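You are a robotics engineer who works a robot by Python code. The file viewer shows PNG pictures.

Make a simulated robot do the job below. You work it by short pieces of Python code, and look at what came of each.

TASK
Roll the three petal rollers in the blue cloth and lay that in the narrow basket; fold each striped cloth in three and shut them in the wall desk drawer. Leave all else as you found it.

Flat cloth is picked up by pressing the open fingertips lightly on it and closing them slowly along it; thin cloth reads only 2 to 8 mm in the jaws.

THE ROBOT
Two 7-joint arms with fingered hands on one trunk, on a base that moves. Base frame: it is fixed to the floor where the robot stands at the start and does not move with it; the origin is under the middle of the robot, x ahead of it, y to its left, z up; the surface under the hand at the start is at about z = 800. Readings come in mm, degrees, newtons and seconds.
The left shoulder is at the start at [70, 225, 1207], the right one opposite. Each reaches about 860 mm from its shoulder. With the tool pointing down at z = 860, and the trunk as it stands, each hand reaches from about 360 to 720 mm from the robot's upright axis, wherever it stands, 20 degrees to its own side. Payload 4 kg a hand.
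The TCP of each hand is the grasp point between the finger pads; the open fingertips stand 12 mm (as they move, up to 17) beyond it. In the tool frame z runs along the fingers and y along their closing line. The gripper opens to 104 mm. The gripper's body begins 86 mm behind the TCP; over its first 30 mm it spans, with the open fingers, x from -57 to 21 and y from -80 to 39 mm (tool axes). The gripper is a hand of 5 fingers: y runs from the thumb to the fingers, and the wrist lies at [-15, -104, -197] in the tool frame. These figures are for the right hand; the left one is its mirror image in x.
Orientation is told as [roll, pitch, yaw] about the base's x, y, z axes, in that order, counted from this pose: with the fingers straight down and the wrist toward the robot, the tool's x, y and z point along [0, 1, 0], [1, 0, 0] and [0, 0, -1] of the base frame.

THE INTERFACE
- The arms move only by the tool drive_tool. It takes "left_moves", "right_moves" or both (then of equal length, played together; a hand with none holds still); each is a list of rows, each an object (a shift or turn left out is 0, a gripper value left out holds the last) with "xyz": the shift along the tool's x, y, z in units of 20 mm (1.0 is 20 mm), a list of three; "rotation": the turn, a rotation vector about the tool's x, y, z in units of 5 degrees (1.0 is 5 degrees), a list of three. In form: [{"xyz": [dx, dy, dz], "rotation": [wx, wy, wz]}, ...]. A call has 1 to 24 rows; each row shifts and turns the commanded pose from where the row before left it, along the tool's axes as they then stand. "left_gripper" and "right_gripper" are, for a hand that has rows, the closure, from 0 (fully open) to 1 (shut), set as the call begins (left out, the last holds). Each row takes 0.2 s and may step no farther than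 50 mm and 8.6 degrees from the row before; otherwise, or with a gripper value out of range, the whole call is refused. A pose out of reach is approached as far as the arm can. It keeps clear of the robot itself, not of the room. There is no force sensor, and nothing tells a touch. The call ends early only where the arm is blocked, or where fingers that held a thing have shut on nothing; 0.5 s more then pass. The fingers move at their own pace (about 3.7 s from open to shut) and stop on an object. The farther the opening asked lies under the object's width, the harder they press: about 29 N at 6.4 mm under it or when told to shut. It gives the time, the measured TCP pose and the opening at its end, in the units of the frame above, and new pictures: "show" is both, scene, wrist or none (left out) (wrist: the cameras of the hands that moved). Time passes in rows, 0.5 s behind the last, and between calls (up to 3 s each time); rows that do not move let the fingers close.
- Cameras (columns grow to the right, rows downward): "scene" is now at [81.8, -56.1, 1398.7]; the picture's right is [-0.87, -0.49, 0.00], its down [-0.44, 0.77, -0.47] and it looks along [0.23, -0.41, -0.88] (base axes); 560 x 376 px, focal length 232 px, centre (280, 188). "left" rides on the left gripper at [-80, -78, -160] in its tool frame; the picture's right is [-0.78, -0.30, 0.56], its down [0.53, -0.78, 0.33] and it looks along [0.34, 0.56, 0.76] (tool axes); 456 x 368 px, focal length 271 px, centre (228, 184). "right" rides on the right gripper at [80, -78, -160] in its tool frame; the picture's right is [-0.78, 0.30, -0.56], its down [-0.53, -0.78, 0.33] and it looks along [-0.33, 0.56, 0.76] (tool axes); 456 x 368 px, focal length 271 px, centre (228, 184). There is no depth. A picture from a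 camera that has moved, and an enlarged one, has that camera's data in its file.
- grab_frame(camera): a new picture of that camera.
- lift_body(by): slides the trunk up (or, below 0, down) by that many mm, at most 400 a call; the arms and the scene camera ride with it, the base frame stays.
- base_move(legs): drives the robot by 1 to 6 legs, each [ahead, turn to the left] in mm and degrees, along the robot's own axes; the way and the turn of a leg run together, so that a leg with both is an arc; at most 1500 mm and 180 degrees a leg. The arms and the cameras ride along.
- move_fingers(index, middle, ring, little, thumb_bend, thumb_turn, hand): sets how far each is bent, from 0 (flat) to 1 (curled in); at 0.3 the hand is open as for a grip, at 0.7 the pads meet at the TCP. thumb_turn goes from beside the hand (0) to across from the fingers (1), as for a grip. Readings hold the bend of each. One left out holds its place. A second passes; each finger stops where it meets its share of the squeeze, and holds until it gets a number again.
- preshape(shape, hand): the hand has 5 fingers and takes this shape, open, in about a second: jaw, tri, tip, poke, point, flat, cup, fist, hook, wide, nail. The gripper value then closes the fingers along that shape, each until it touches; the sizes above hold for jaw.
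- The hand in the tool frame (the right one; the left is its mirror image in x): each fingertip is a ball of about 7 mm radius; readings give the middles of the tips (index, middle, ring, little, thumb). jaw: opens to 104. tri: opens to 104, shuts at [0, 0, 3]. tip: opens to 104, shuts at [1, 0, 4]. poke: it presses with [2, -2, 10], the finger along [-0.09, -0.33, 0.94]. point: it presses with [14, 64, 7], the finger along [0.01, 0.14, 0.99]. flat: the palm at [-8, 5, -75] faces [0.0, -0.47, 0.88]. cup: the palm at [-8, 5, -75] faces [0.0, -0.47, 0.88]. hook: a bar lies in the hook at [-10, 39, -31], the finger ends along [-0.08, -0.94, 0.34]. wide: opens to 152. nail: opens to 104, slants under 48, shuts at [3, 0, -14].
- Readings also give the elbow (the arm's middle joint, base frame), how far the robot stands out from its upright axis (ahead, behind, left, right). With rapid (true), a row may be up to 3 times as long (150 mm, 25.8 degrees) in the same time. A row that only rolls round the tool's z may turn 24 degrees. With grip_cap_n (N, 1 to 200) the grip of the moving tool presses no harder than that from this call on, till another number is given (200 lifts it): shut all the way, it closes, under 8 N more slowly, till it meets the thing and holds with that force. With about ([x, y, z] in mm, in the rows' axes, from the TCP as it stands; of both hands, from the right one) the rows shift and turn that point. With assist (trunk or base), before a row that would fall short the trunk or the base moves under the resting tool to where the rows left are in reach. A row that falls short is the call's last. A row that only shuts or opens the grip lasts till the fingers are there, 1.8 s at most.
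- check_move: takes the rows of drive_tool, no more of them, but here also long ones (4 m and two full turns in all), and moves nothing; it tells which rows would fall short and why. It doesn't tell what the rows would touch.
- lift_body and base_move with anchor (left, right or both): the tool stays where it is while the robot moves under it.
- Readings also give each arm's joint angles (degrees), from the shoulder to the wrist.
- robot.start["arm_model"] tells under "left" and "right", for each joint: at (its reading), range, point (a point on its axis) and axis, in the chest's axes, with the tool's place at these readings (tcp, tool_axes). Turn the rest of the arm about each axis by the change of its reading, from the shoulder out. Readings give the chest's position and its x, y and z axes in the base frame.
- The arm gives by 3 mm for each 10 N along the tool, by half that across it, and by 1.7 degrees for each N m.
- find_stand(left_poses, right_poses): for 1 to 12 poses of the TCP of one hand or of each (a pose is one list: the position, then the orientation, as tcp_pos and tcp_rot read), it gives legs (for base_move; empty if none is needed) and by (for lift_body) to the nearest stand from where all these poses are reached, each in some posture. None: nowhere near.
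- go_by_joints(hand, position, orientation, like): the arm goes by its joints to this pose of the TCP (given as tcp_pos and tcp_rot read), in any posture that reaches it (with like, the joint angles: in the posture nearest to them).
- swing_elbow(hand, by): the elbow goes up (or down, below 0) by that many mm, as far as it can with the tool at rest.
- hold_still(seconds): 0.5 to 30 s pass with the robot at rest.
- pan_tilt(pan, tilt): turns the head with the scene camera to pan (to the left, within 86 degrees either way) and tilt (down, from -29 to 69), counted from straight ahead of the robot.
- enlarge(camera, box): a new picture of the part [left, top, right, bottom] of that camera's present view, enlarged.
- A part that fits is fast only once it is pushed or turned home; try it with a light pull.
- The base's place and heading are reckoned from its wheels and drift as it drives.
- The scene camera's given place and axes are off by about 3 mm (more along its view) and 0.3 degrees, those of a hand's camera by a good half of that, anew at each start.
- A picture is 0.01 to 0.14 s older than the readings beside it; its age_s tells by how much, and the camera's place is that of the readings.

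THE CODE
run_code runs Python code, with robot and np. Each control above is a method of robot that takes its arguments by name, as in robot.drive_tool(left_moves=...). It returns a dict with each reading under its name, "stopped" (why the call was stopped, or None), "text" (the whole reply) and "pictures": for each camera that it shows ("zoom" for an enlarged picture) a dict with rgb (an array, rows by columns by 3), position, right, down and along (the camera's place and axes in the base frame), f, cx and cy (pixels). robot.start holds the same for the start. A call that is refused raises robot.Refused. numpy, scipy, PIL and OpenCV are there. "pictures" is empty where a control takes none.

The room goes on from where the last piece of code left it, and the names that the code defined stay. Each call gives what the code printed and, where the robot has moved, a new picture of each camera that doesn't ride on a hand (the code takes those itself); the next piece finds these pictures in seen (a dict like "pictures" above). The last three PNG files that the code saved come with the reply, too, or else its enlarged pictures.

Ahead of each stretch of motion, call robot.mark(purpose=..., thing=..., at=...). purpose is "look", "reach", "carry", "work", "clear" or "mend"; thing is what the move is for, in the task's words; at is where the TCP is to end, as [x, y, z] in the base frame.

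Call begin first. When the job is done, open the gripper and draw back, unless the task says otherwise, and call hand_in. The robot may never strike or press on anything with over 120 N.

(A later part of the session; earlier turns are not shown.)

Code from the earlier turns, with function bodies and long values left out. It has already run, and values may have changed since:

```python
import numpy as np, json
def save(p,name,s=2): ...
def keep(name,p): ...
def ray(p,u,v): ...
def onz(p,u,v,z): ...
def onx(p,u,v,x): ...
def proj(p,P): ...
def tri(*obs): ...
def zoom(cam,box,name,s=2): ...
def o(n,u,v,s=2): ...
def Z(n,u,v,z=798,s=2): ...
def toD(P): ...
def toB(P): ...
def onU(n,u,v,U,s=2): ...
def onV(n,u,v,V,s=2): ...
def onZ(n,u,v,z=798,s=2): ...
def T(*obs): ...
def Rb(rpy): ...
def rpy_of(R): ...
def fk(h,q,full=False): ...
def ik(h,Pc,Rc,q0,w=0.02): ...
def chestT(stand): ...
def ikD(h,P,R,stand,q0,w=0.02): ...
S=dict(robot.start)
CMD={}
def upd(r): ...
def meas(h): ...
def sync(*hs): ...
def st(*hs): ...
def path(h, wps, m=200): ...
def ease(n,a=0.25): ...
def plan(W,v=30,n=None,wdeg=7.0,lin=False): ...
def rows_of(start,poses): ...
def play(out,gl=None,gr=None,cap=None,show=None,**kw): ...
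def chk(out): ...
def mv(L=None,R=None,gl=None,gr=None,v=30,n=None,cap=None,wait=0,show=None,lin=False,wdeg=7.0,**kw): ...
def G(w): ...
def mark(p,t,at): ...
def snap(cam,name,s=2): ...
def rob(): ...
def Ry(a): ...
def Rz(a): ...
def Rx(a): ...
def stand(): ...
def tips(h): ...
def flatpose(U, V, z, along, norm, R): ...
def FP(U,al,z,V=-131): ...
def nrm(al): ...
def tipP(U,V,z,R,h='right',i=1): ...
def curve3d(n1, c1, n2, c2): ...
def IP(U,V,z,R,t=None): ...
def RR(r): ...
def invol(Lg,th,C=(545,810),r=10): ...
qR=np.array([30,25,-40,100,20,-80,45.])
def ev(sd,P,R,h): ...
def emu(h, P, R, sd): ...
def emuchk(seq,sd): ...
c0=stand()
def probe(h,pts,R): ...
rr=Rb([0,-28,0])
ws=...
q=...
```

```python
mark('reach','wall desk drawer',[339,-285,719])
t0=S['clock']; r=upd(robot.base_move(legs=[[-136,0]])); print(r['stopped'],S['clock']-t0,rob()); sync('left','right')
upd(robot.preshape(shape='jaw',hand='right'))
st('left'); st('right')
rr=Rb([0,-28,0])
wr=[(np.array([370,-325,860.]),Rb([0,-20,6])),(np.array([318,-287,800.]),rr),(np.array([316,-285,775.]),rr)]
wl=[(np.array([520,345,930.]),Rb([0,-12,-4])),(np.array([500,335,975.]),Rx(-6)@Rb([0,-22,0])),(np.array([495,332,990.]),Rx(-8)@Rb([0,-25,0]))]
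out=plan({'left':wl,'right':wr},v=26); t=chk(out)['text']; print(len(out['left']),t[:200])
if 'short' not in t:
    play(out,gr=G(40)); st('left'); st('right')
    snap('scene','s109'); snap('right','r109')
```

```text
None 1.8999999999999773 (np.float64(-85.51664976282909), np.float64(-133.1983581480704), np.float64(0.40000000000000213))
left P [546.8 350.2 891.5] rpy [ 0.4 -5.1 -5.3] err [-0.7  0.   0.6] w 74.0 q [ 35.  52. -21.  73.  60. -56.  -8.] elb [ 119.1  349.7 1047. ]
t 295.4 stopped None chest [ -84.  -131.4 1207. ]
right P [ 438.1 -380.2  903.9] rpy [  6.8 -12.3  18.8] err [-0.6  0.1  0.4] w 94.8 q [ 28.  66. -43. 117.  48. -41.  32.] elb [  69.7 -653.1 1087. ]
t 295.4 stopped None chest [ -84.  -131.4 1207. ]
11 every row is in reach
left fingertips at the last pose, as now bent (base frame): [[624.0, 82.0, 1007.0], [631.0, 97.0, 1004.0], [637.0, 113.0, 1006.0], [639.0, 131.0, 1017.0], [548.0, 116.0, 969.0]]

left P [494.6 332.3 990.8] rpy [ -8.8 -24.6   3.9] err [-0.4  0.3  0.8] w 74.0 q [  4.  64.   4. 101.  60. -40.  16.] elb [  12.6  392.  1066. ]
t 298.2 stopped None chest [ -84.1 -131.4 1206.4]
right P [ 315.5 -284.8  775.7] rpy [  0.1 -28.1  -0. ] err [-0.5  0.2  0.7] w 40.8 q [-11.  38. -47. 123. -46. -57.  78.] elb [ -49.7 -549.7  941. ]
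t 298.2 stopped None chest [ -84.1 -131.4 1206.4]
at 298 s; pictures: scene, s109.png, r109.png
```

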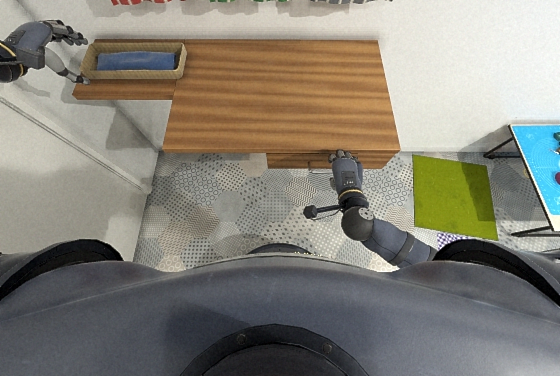

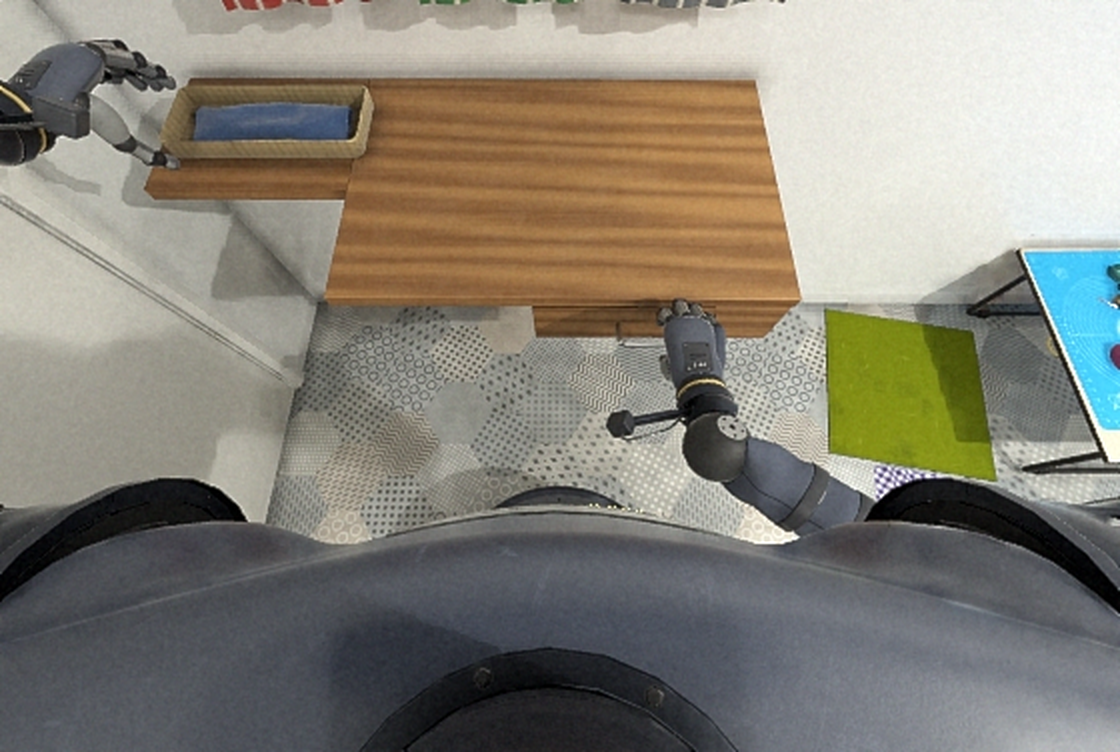

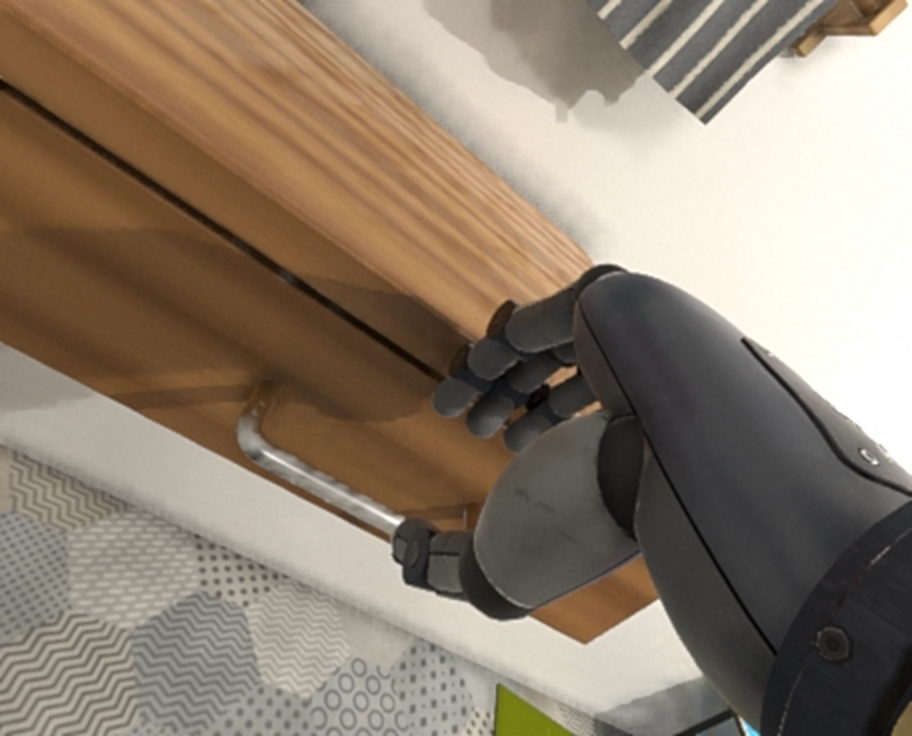

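```python
zoom('scene',[260,135,405,190],'z110'); zoom('right',[100,170,250,290],'r110')
print(T(o('s109',620,324),o('r109',266,385)), T(o('s109',536,336),o('z107',70,361)), T(o('s109',768,337),o('r109',585,643)))
print('desk corner',onZ('s109',800,298,800).round(0),onZ('s109',325,300,800).round(0))
```

```text
(array([ 372.4, -224.9,  723.9]), [0.3, 1.2]) (array([367. , -88.6, 690. ]), [0.1, 0.5]) (array([ 379.6, -489.2,  666.2]), [0.3, 0.8])
desk corner [ 376. -480.  800.] [370. 214. 800.]
at 298 s; pictures: z110.png, r110.png
```

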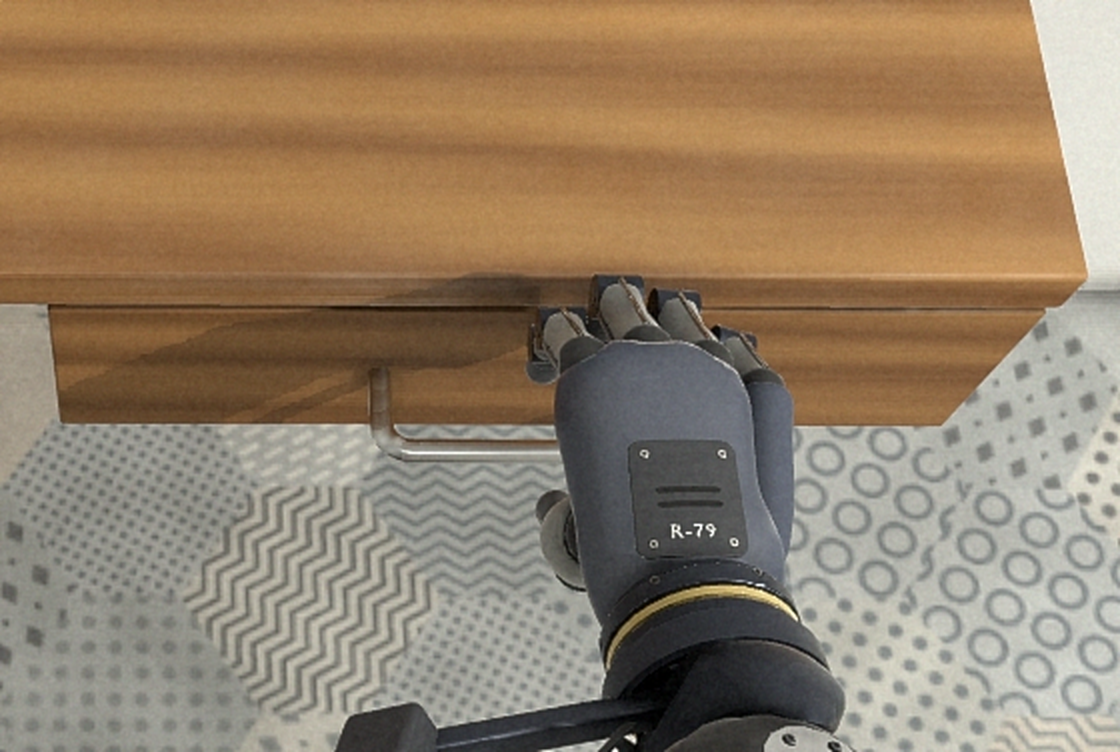

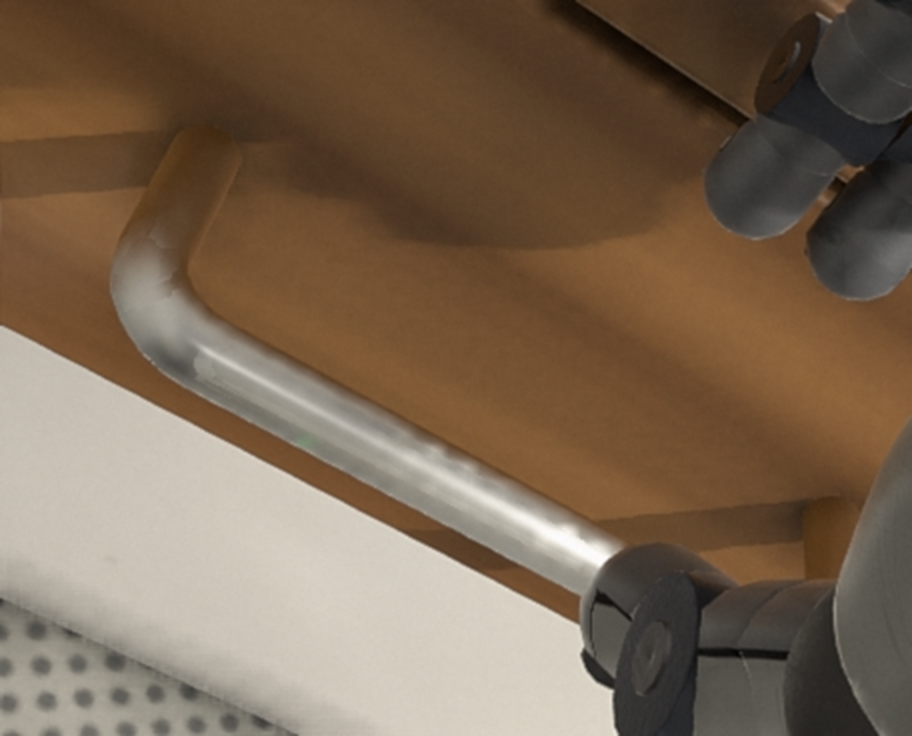

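```python
print('post',T(o('z110',379,371),o('r110',208,137)))
print('bend',T(o('z110',386,444),o('r110',158,318)))
for z in (720,723,726): print(z,onZ('z110',500,451,z).round(1),onZ('r110',450,485,z).round(1),onZ('r110',600,568,z).round(1))
P,R=meas('right')
k=T(o('z110',545,318),o('r109',500,318)); print('index PIP',k,R.T@(k[0]-P))
for V in (-296,):
    p=onV('z110',617,275,V); print('mid PIP far',p,R.T@(p-P))
print(tips('right').round(1))
print('desk edge',onZ('z110',300,274,800).round(1),onZ('z110',900,274,800).round(1))
```

```text
post (array([ 372.9, -223.8,  724.3]), [1.0, 2.7])
bend (array([ 342.4, -228. ,  717.8]), [3.1, 10.0])
720 [ 338.3 -272.   720. ] [ 338.7 -276.2  720. ] [ 338.2 -302.1  720. ]
723 [ 336.9 -271.4  723. ] [ 335.6 -274.9  723. ] [ 335.1 -300.3  723. ]
726 [ 335.4 -270.7  726. ] [ 332.5 -273.6  726. ] [ 332.  -298.5  726. ]
index PIP (array([ 341.7, -270.4,  824.2]), [1.0, 1.0]) [ 14.5  46.  -30.4]
mid PIP far [ 357.5 -296.   828.1] [-11.2  61.7 -26.5]
[[ 341.2 -278.   784.5]
 [ 341.3 -295.9  785.6]
 [ 340.4 -312.6  788.8]
 [ 336.9 -327.6  800.3]
 [ 292.5 -285.   759.6]]
desk edge [ 374.1 -184.3  800. ] [ 375.2 -411.4  800. ]
at 298 s; pictures: none, as the robot has not moved
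```

```python
rr=Rb([0,-42,0]); Pg=np.array([342,-279,716.]); zt=rr[:,2]
wr=[(Pg-38*zt,rr),(Pg,rr)]
out=plan({'right':wr},v=14); print(len(out['right']),chk(out)['text'][:100])
play(out,gr=G(33)); st('right')
mv(R=[(Pg,rr)],gr=1,n=1,wait=4,cap=25); st('right'); print(tips('right').round(1))
zoom('right',[100,150,290,310],'r111')
ws=[(np.array([U,-279,716.]),rr) for U in (300,250,200,150,110,80,50)]
print(robot.check_move(right_moves=rows_of(CMD['right'],ws))['text'][:300])
```

```text
8 every row is in reach
right fingertips at the last pose, as now bent (base frame): [[222.0, -397.0, 
right P [ 340.4 -279.   716.8] rpy [ -0.2 -42.2   0.1] err [-1.6  0.   0.8] w 32.7 q [-10.  31. -49. 100. -81. -50. 107.] elb [ -50.7 -513.   919. ]
t 300.3 stopped None chest [ -84.7 -131.4 1207.3]
right P [ 342.7 -278.9  714.6] rpy [ -0.7 -42.    0.7] err [ 0.7  0.1 -1.4] w 0.0 q [-10.  31. -49.  99. -80. -50. 107.] elb [ -48.9 -512.2  918. ]
t 302.5 stopped None chest [ -83.4 -131.4 1207.2]
[[ 347.4 -272.7  713.4]
 [ 344.4 -288.9  713.5]
 [ 345.3 -306.1  717.4]
 [ 340.6 -322.3  729.3]
 [ 340.2 -279.3  709.1]]
every row is in reach
right fingertips at the last pose, as now bent (base frame): [[-62.0, -271.0, 716.0], [-72.0, -285.0, 715.0], [-77.0, -301.0, 720.0], [-88.0, -313.0, 731.0], [-71.0, -273.0, 711.0]]
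at 303 s; pictures: scene, r111.png
```

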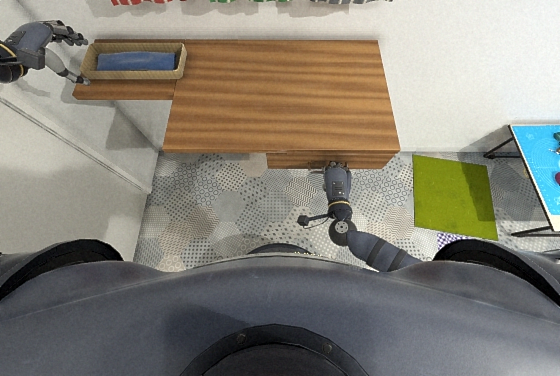

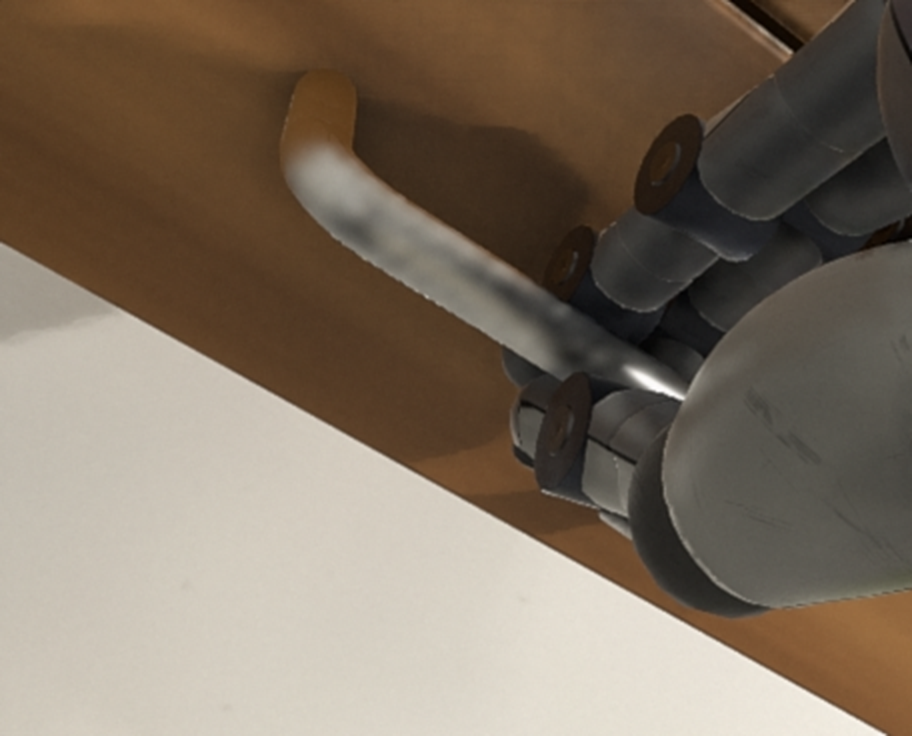

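```python
mark('work','wall desk drawer',[142,-280,715])
mv(R=[(np.array([142,-280.4,715.]),rr)],n=14); st('right'); print(tips('right').round(1))
snap('scene','s112'); zoom('scene',[240,130,420,250],'z112'); snap('right','r112')
```

```text
right P [ 143.8 -279.2  714.9] rpy [ -0.8 -42.1   0.9] err [ 1.8  1.2 -0.1] w 0.0 q [ -31.   37.  -59.  105. -102.  -68.  118.] elb [-143.7 -540.2  965. ]
t 305.6 stopped None chest [ -83.4 -131.  1206.6]
[[ 148.5 -272.9  713.7]
 [ 145.5 -289.2  713.8]
 [ 146.  -305.7  717.1]
 [ 141.4 -322.3  729.2]
 [ 141.3 -279.5  709.4]]
at 306 s; pictures: scene, s112.png, z112.png, r112.png
```

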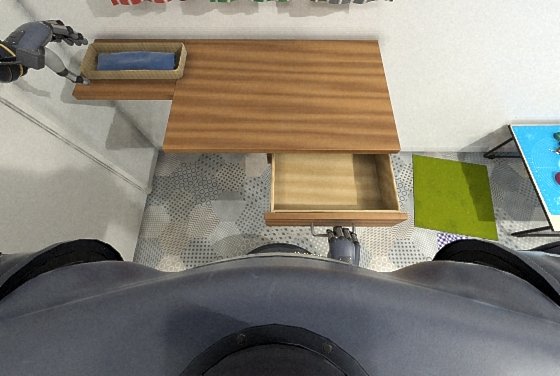

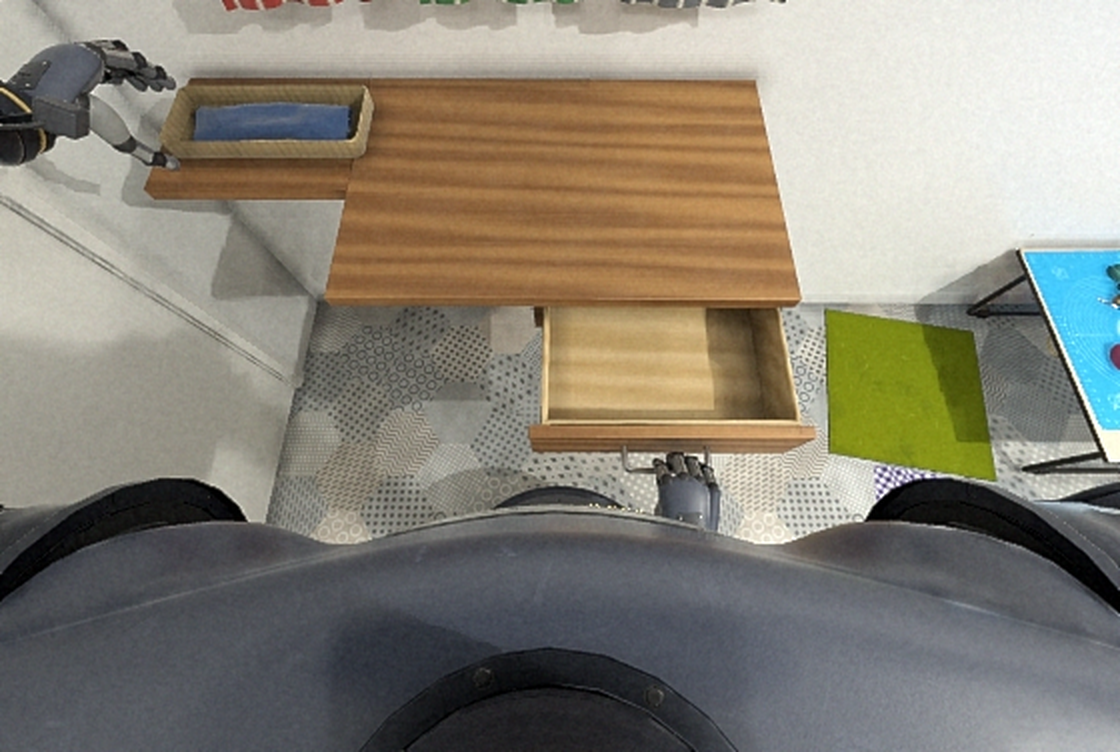

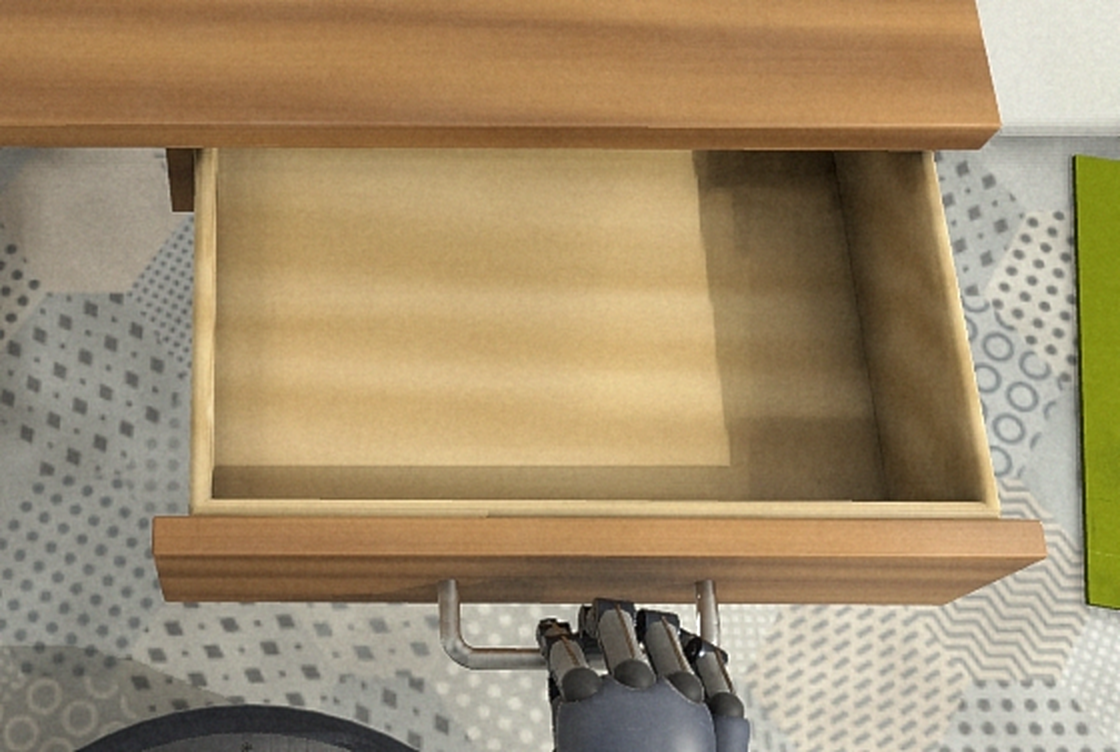

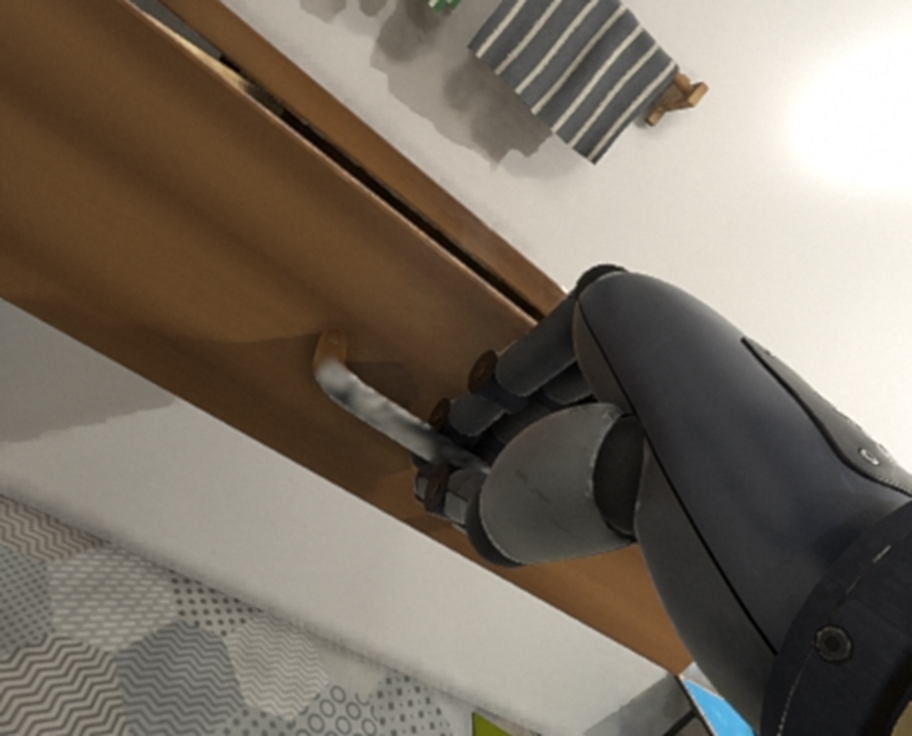

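```python
for nm,p,z in [('front top near L',(153,555),774),('front top near R',(1046,558),774),('front top far',(600,518),774),('inner near L',(212,498),766),('inner near R',(983,502),766),('inner far L',(217,152),766),('inner far R',(922,152),766),('desk edge',(600,127),800)]:
    print(nm,onZ('z112',*p,z).round(0))
Vr=onZ('z112',983,502,766)[1]
print('floor R',onV('z112',885,498,Vr).round(0),onV('z112',835,152,onZ('z112',922,152,766)[1]).round(0))
for z in (760,770): 
    Vr=onZ('z112',983,502,z)[1]; print(z,Vr,onZ('z112',212,498,z).round(0),onV('z112',885,498,Vr).round(0))
```

```text
front top near L [173. -88. 774.]
front top near R [ 174. -477.  774.]
front top far [ 191. -284.  774.]
inner near L [ 201. -113.  766.]
inner near R [ 201. -459.  766.]
inner far L [ 378. -113.  766.]
inner far R [ 380. -461.  766.]
desk edge [ 373. -294.  800.]
floor R [ 230. -459.  670.] [ 433. -461.  673.]
760 -461.83236212267275 [ 203. -113.  760.] [ 232. -462.  663.]
770 -456.58421016190124 [ 200. -113.  770.] [ 229. -457.  675.]
at 306 s; pictures: none, as the robot has not moved
```

```python
mark('work','wall desk drawer',[106,-280,715])
mv(R=[(np.array([106,-280.2,715.]),rr)],n=5); st('right')
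mark('clear','wall desk drawer',[100,-280,790])
mv(R=[(np.array([99,-280,717.]),rr)],gr=G(48),n=8)
R1=(39,-112,16,1207)
def RLr(p,roll=3,yaw=5): return Rx(-roll)@Rz(-yaw)@Rb([0,p,0]), Rx(roll)@Rz(yaw)@Rb([0,p,0])
a,b=RLr(-35)
PL,RLft=emu('left',[640,331,1150],a,R1); PR,RRt=emu('right',[640,137,1150],b,R1)
print(PL,PR)
wr=[(np.array([92,-280,750.]),Rb([0,-40,0])),(np.array([125,-282,800.]),Rb([0,-28,0])),(np.array([290,-285,835.]),Rb([0,-8,0])),(np.array([450,-250,930.]),Rb([0,-8,0])),(np.array([540,-130,1080.]),Rb([0,-25,-6])),(PR,RRt)]
wl=[(np.array([520,300,1030.]),Rb([0,-28,-6])),(np.array([555,200,1120.]),Rb([0,-33,-15])),(PL,RLft)]
out=plan({'right':wr,'left':wl},v=42); t=chk(out)['text']; print(len(out['left']),t[:400])
print(min(np.linalg.norm(x[0]-y[0]) for x,y in zip(out['left'],out['right'])))
st('right')
```

```text
right P [ 107.6 -279.2  714.9] rpy [ -0.9 -42.1   0.9] err [ 1.6  1.  -0.1] w 0.0 q [ -34.   37.  -61.  103. -105.  -72.  120.] elb [-157.6 -540.9  973. ]
t 307.1 stopped None chest [ -83.5 -130.9 1206.6]
[ 613.8  133.8 1149.6] [ 561.6  -53.1 1149.6]
25 every row is in reach
left fingertips at the last pose, as now bent (base frame): [[638.0, -158.0, 1174.0], [650.0, -146.0, 1173.0], [661.0, -132.0, 1176.0], [667.0, -116.0, 1187.0], [588.0, -103.0, 1121.0]]
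right fingertips at the last pose, as now bent (base frame): [[517.0, -288.0, 1165.0], [508.0, -303.0, 1165.0], [496.0, -315.0, 1166.0], [483.0, -325.0, 1178.0], [472.0, -262.0, 1130.0]]
194.00000000000003
right P [  98.6 -280.   717.5] rpy [ -0.1 -42.1   0.1] err [-0.4  0.   0.5] w 48.3 q [ -35.   37.  -62.  103. -106.  -73.  121.] elb [-160.8 -541.2  976. ]
t 310.4 stopped None chest [ -84.2 -131.3 1206.6]
at 310 s; pictures: scene
```

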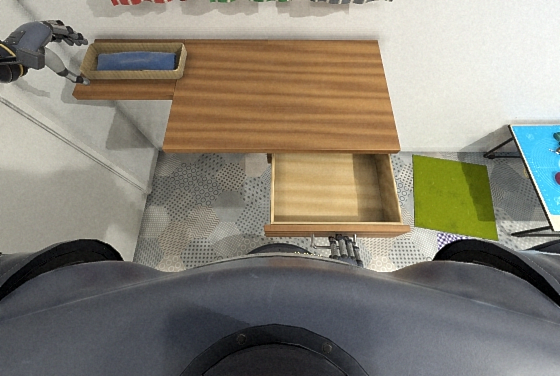

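```python
wr[0]=(np.array([92,-280,762.]),Rb([0,-40,0])); wr[1]=(np.array([116,-282,805.]),Rb([0,-28,0]))
out=plan({'right':wr,'left':wl},v=44); t=chk(out)['text']; print(len(out['left']),t[:200])
if 'short' not in t:
    mark('reach','red striped cloth',[762,235,1140])
    play(out); st('left'); st('right')
    upd(robot.preshape(shape='tip',hand='left')); upd(robot.preshape(shape='tip',hand='right'))
    upd(robot.pan_tilt(pan=0,tilt=42))
    print(rob(),S['stands out'])
    snap('scene','s113')
```

```text
25 every row is in reach
left fingertips at the last pose, as now bent (base frame): [[638.0, -158.0, 1174.0], [650.0, -146.0, 1173.0], [661.0, -132.0, 1176.0], [667.0, -116.0, 1187.0], [588.0, -103.0, 1
left P [ 612.6  133.9 1150.5] rpy [ -3.9 -35.3 -18.3] err [-1.2  0.2  0.9] w 74.0 q [ 53.  42. -23.  93.  56. -55.   6.] elb [ 194.7  310.  1071. ]
t 316.4 stopped None chest [ -84.  -131.3 1206.9]
right P [ 561.6  -52.8 1150.3] rpy [  3.6 -35.2 -12.6] err [-0.   0.3  0.7] w 47.8 q [ 73.  -4. -62.  86.  -6. -99.  68.] elb [ 303.  -311.7 1120. ]
t 316.4 stopped None chest [ -84.  -131.3 1206.9]
(np.float64(-85.42529521706481), np.float64(-133.15768448376284), np.float64(0.40000000000000213)) [760.0, 270.0, 520.0, 310.0]
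at 320 s; pictures: scene, s113.png
```

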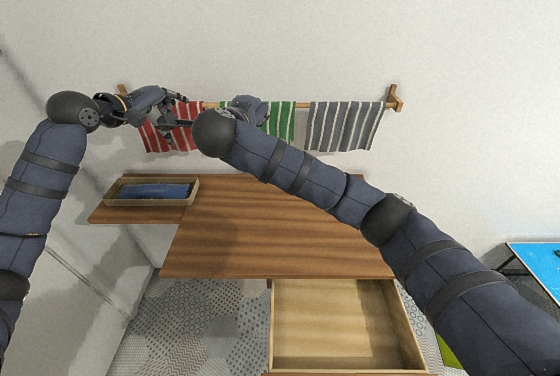

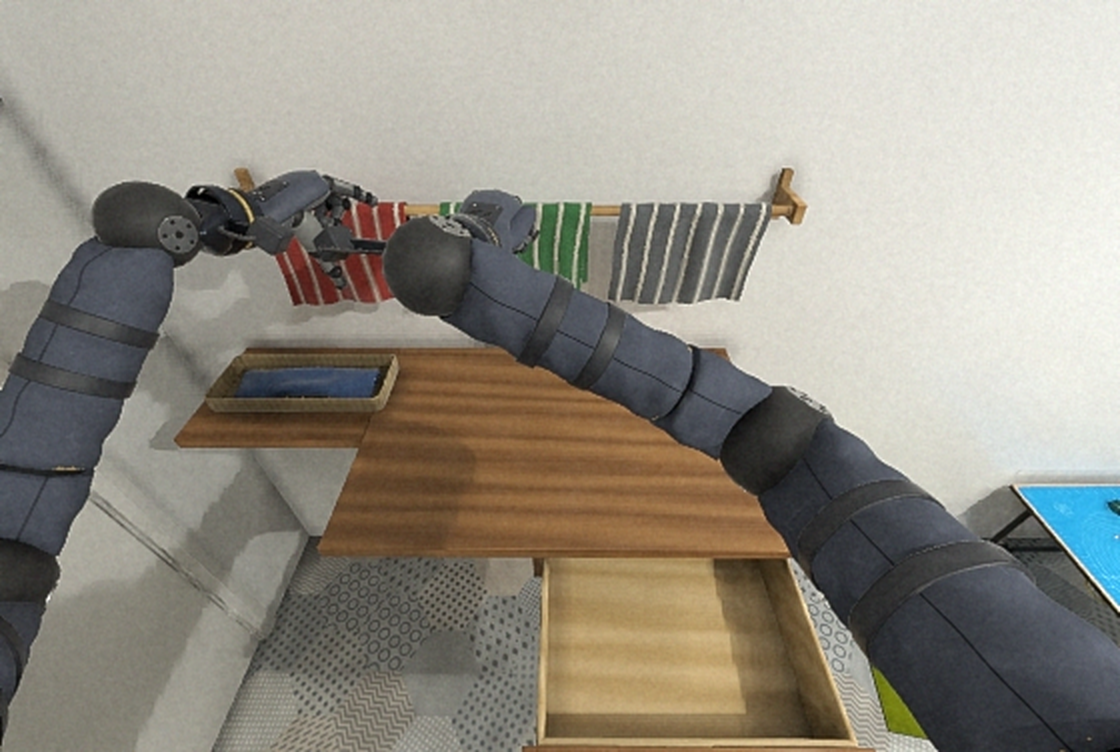

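```python
r=upd(robot.base_move(legs=[[126,15.6]])); print(r['stopped'],rob()); sync('left','right')
st('left'); st('right')
snap('scene','s114'); snap('left','l114'); snap('right','r114')
```

```text
None (np.float64(39.735565078409344), np.float64(-116.29206708928818), np.float64(16.000000000000004))
left P [ 637.5  326.3 1152.7] rpy [ -3.7 -35.4  -2.8] err [0. 0. 0.] w 97.2 q [ 53.  42. -23.  93.  56. -55.   6.] elb [ 189.2  386.4 1071. ]
t 323.3 stopped None chest [  37.8 -116.5 1207. ]
right P [ 638.1  132.6 1152. ] rpy [  3.7 -35.3   2.9] err [0. 0. 0.] w 103.7 q [ 73.  -4. -62.  86.  -6. -99.  68.] elb [ 460.5 -183.6 1120. ]
t 323.3 stopped None chest [  37.8 -116.5 1207. ]
at 324 s; pictures: scene, s114.png, l114.png, r114.png
```

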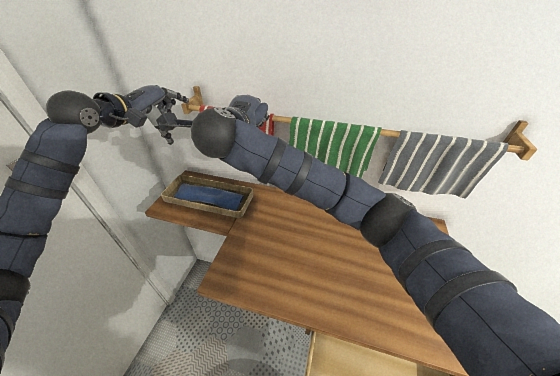

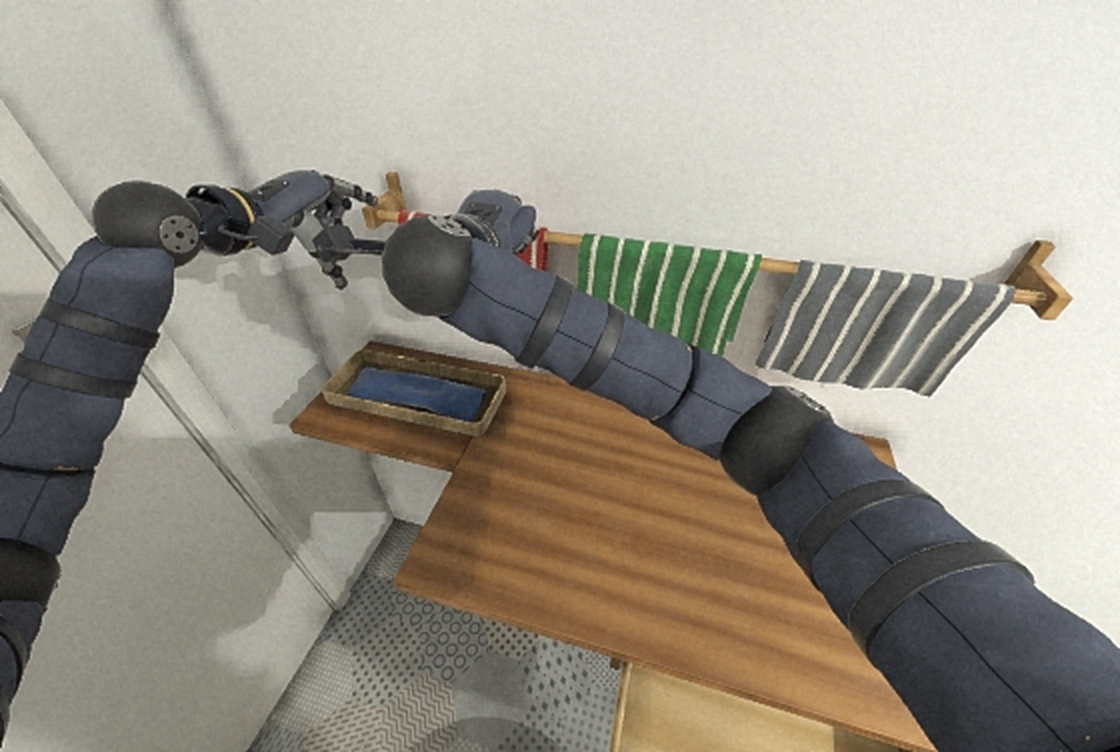

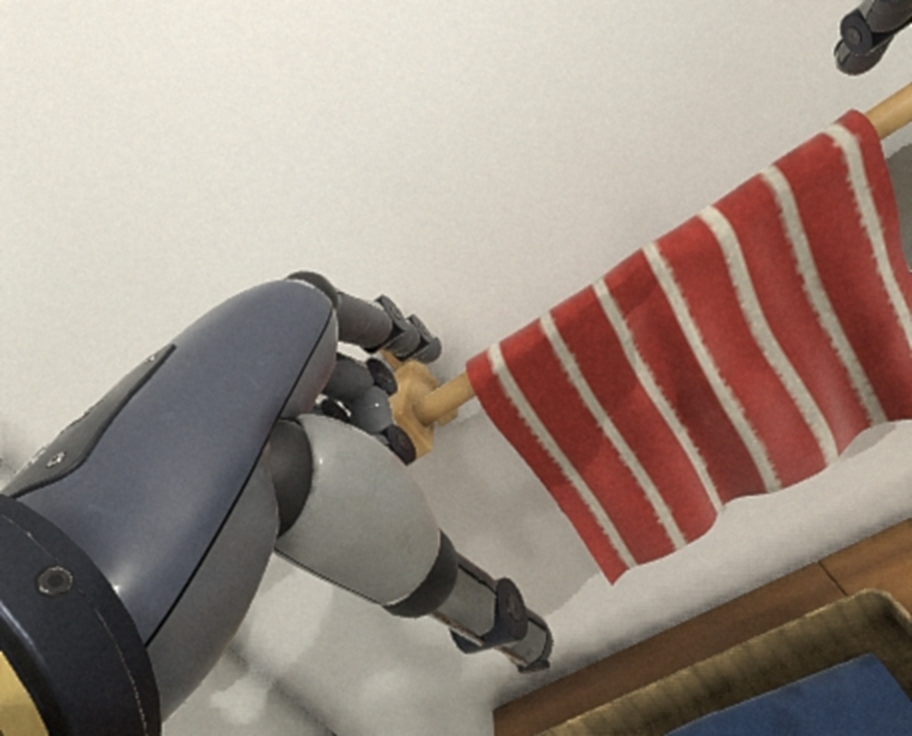

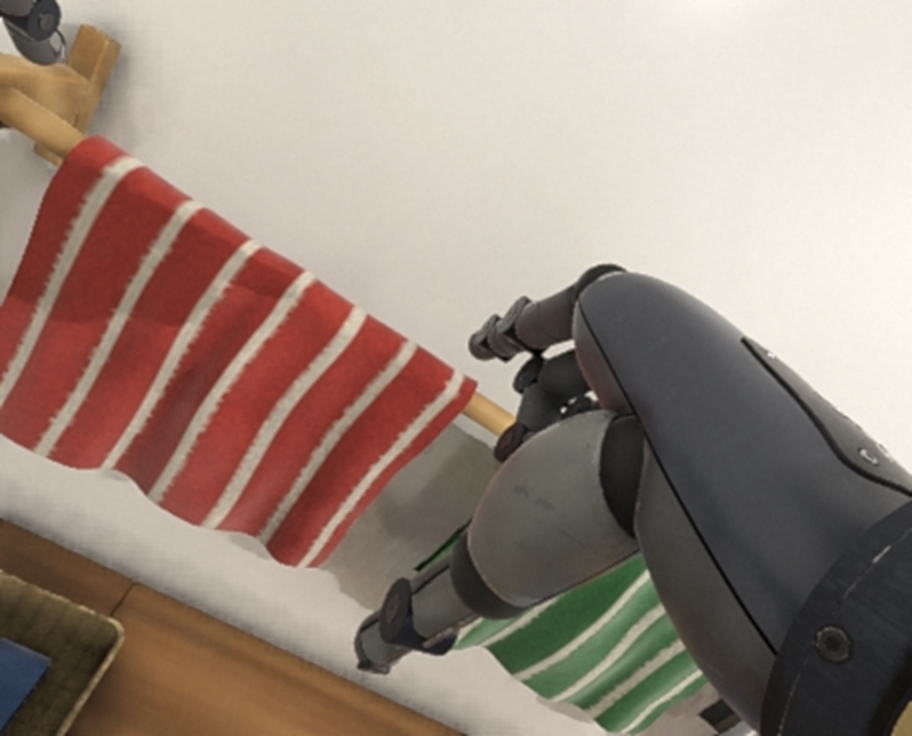

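```python
zoom('left',[190,160,270,225],'l115'); zoom('right',[200,165,280,230],'r115'); zoom('scene',[175,80,305,145],'z115')
```

```text
at 327 s; pictures: l115.png, r115.png, z115.png
```

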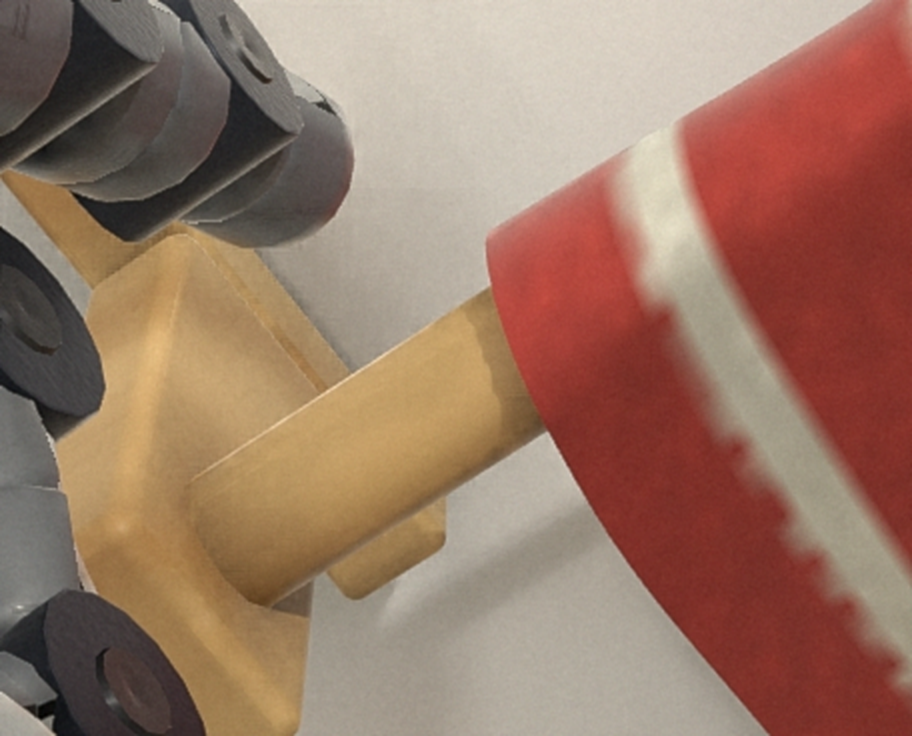

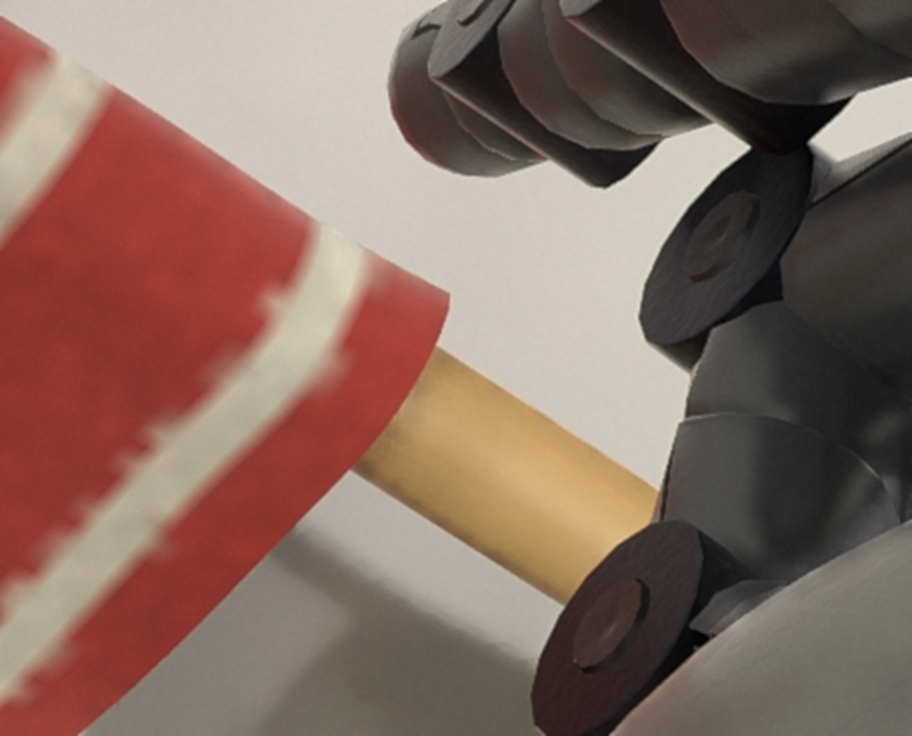

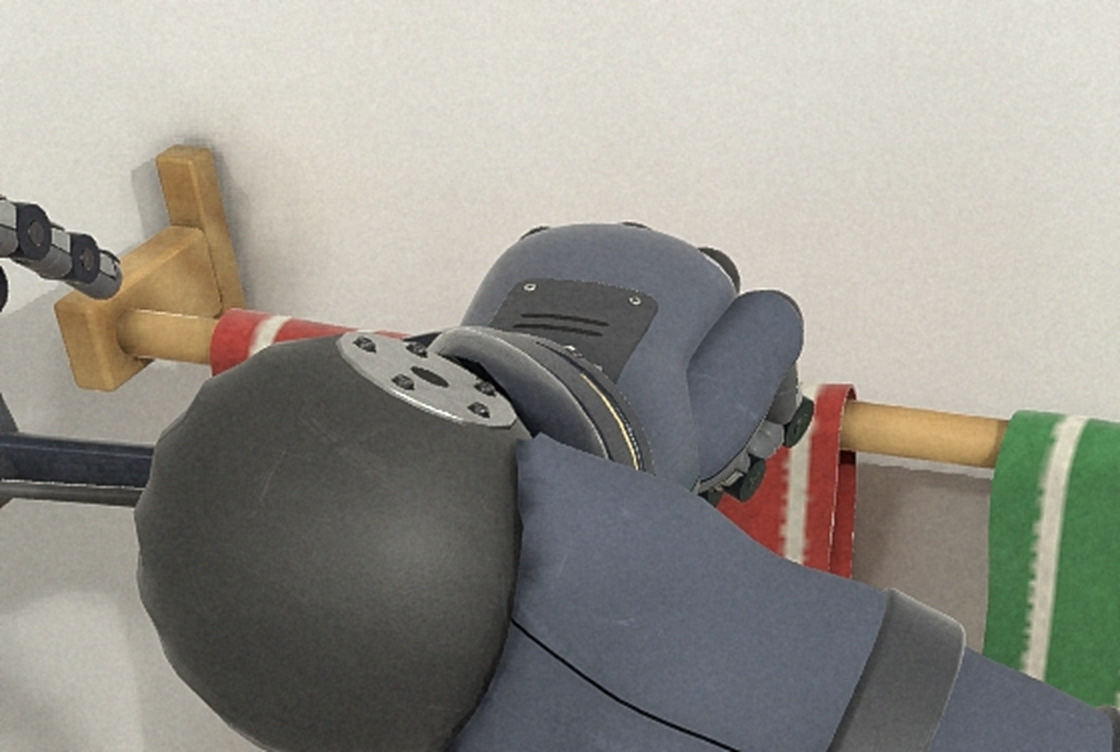

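```python
print('L top',T(o('l115',490,240),o('z115',226,310)))
print('R top',T(o('r115',450,296),o('z115',850,384)))
print('L top wr',T(o('l115',490,240),o('r114',93,137)),'R top wr',T(o('r115',450,296),o('l114',857,110)))
print('rail end',T(o('l115',190,482),o('z115',128,310)))
print('FL',T(o('l114',612,585),o('l97',227,262)))
for U in (760,765,770,775):
    print(U,[ (onU(n,*a,U)[1:].round(1), round(onU(n,*a,U)[2]-onU(n,*b,U)[2],1)) for n,a,b in [('l115',(400,343),(470,470)),('r115',(560,428),(490,553)),('z115',(930,410),(925,457)),('z115',(170,314),(165,360))]])
```

```text
L top (array([ 755.9,  333.6, 1144.6]), [4.8, 1.4])
R top (array([ 757.1,  108.8, 1145.2]), [5.0, 1.5])
L top wr (array([ 761.1,  334.7, 1140.6]), [6.2, 1.3]) R top wr (array([ 778.2,  101.7, 1135.7]), [5.0, 1.1])
rail end (array([ 757.8,  374.8, 1139.5]), [3.3, 1.0])
FL (array([758.8, 347.7, 950.9]), [0.2, 0.3])
760 [(array([ 348.4, 1138.3]), np.float64(15.9)), (array([  89.3, 1137.7]), np.float64(16.0)), (array([  82.8, 1139.5]), np.float64(16.5)), (array([ 359.7, 1139.7]), np.float64(17.6))]
765 [(array([ 349.8, 1136.5]), np.float64(16.1)), (array([  87.4, 1135.9]), np.float64(16.3)), (array([  84.2, 1137.1]), np.float64(16.6)), (array([ 363.3, 1137.2]), np.float64(17.7))]
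770 [(array([ 351.3, 1134.7]), np.float64(16.4)), (array([  85.5, 1134.1]), np.float64(16.6)), (array([  85.5, 1134.6]), np.float64(16.8)), (array([ 367. , 1134.8]), np.float64(17.9))]
775 [(array([ 352.7, 1132.9]), np.float64(16.7)), (array([  83.6, 1132.3]), np.float64(16.9)), (array([  86.9, 1132.2]), np.float64(16.9)), (array([ 370.7, 1132.4]), np.float64(18.0))]
at 327 s; pictures: none, as the robot has not moved
```

```python
a,b=RLr(-35)
def IDXw(w): return np.array([0,w/2+7,3.5])
vl,vr=316,126
wl=[(IP(770,vl,1170,a,IDXw(45)),a)]; wr=[(IP(770,vr,1170,b,IDXw(45)),b)]
out=plan({'left':wl,'right':wr},n=10); t=chk(out)['text']; print(t[:100])
if 'short' not in t:
    play(out,gl=G(45),gr=G(45)); st('left'); st('right'); print(tips('left').round(1)[[0,4]],tips('right').round(1)[[0,4]])
    snap('left','l116'); snap('right','r116')
```

```text
every row is in reach
left fingertips at the last pose, as now bent (base frame): [[853.0, -34.0, 11
left P [ 744.8  319.7 1154.5] rpy [ -3.9 -35.3  -2.8] err [ 0.8  2.1 -1.3] w 44.6 q [ 67.  27. -29.  66.  54. -49.  -5.] elb [ 275.1  336.  1106. ]
t 331.6 stopped None chest [  39.3 -114.2 1207.7]
right P [ 745.4  127.1 1154.1] rpy [  3.6 -35.1   3.1] err [ 1.4  2.6 -1.7] w 44.0 q [ 80.  -1. -65.  67.   3. -81.  70.] elb [ 474.2 -197.2 1160. ]
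t 331.6 stopped None chest [  39.3 -114.2 1207.7]
[[ 771.4  316.6 1168.2]
 [ 720.8  320.7 1134.1]] [[ 771.3  127.7 1167.1]
 [ 722.5  126.4 1134.3]]
at 332 s; pictures: scene, l116.png, r116.png
```

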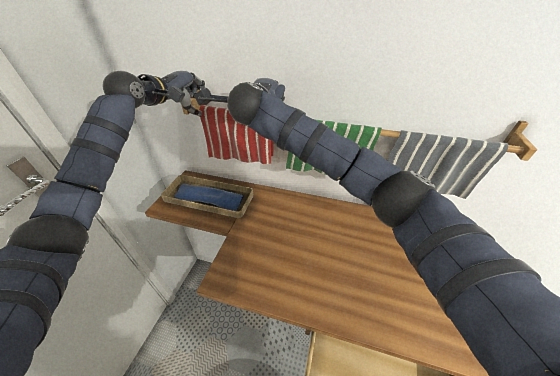

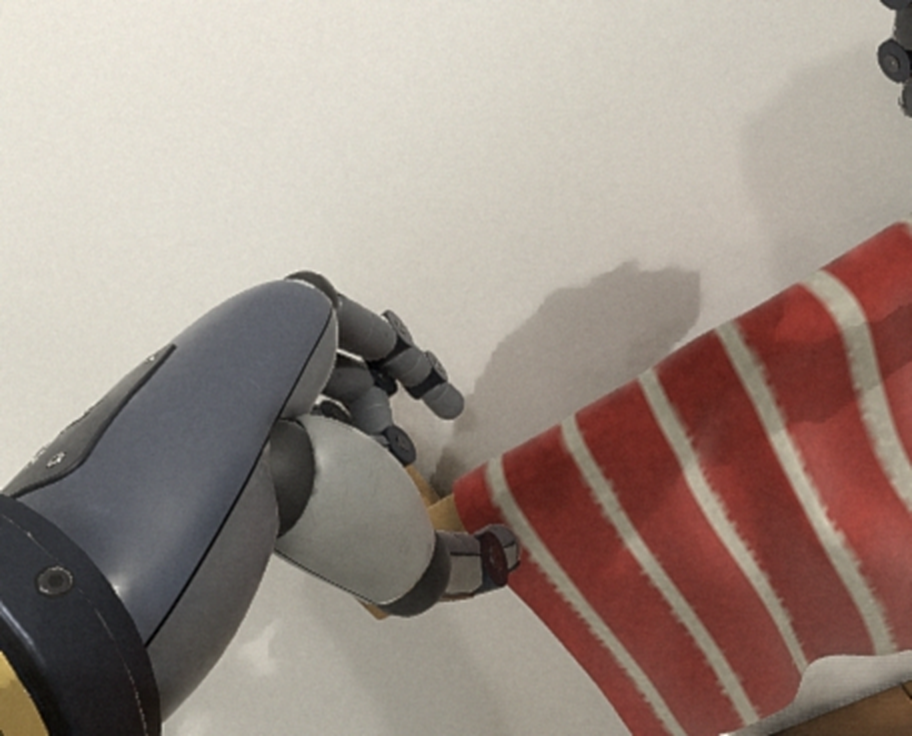

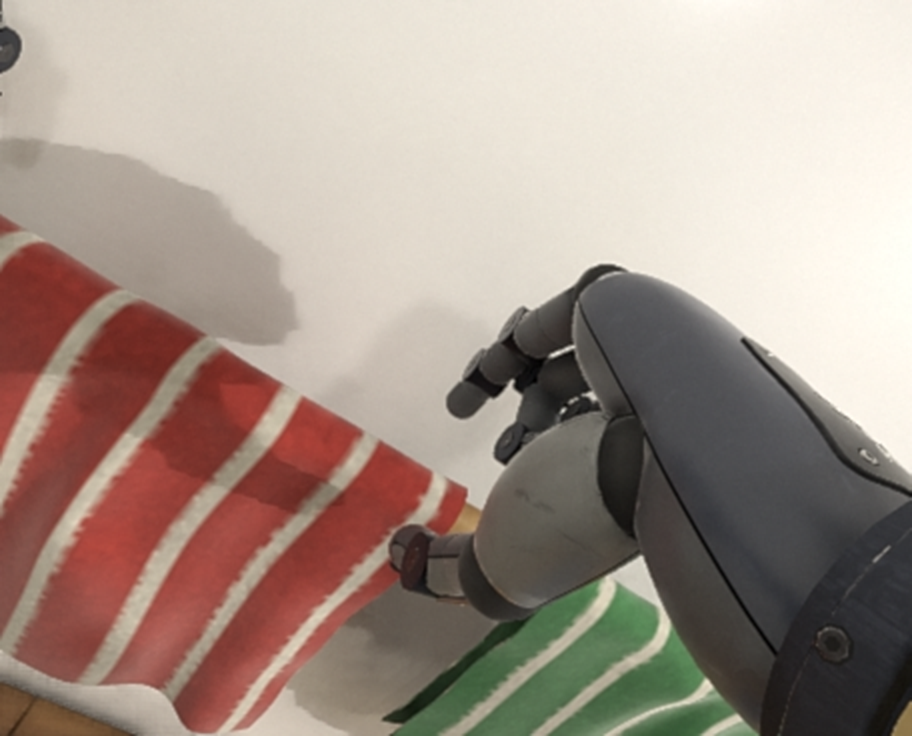

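```python
zoom('left',[200,215,280,280],'l117'); zoom('right',[185,215,265,280],'r117'); zoom('scene',[185,95,305,176],'z117')
```

```text
at 332 s; pictures: l117.png, r117.png, z117.png
```

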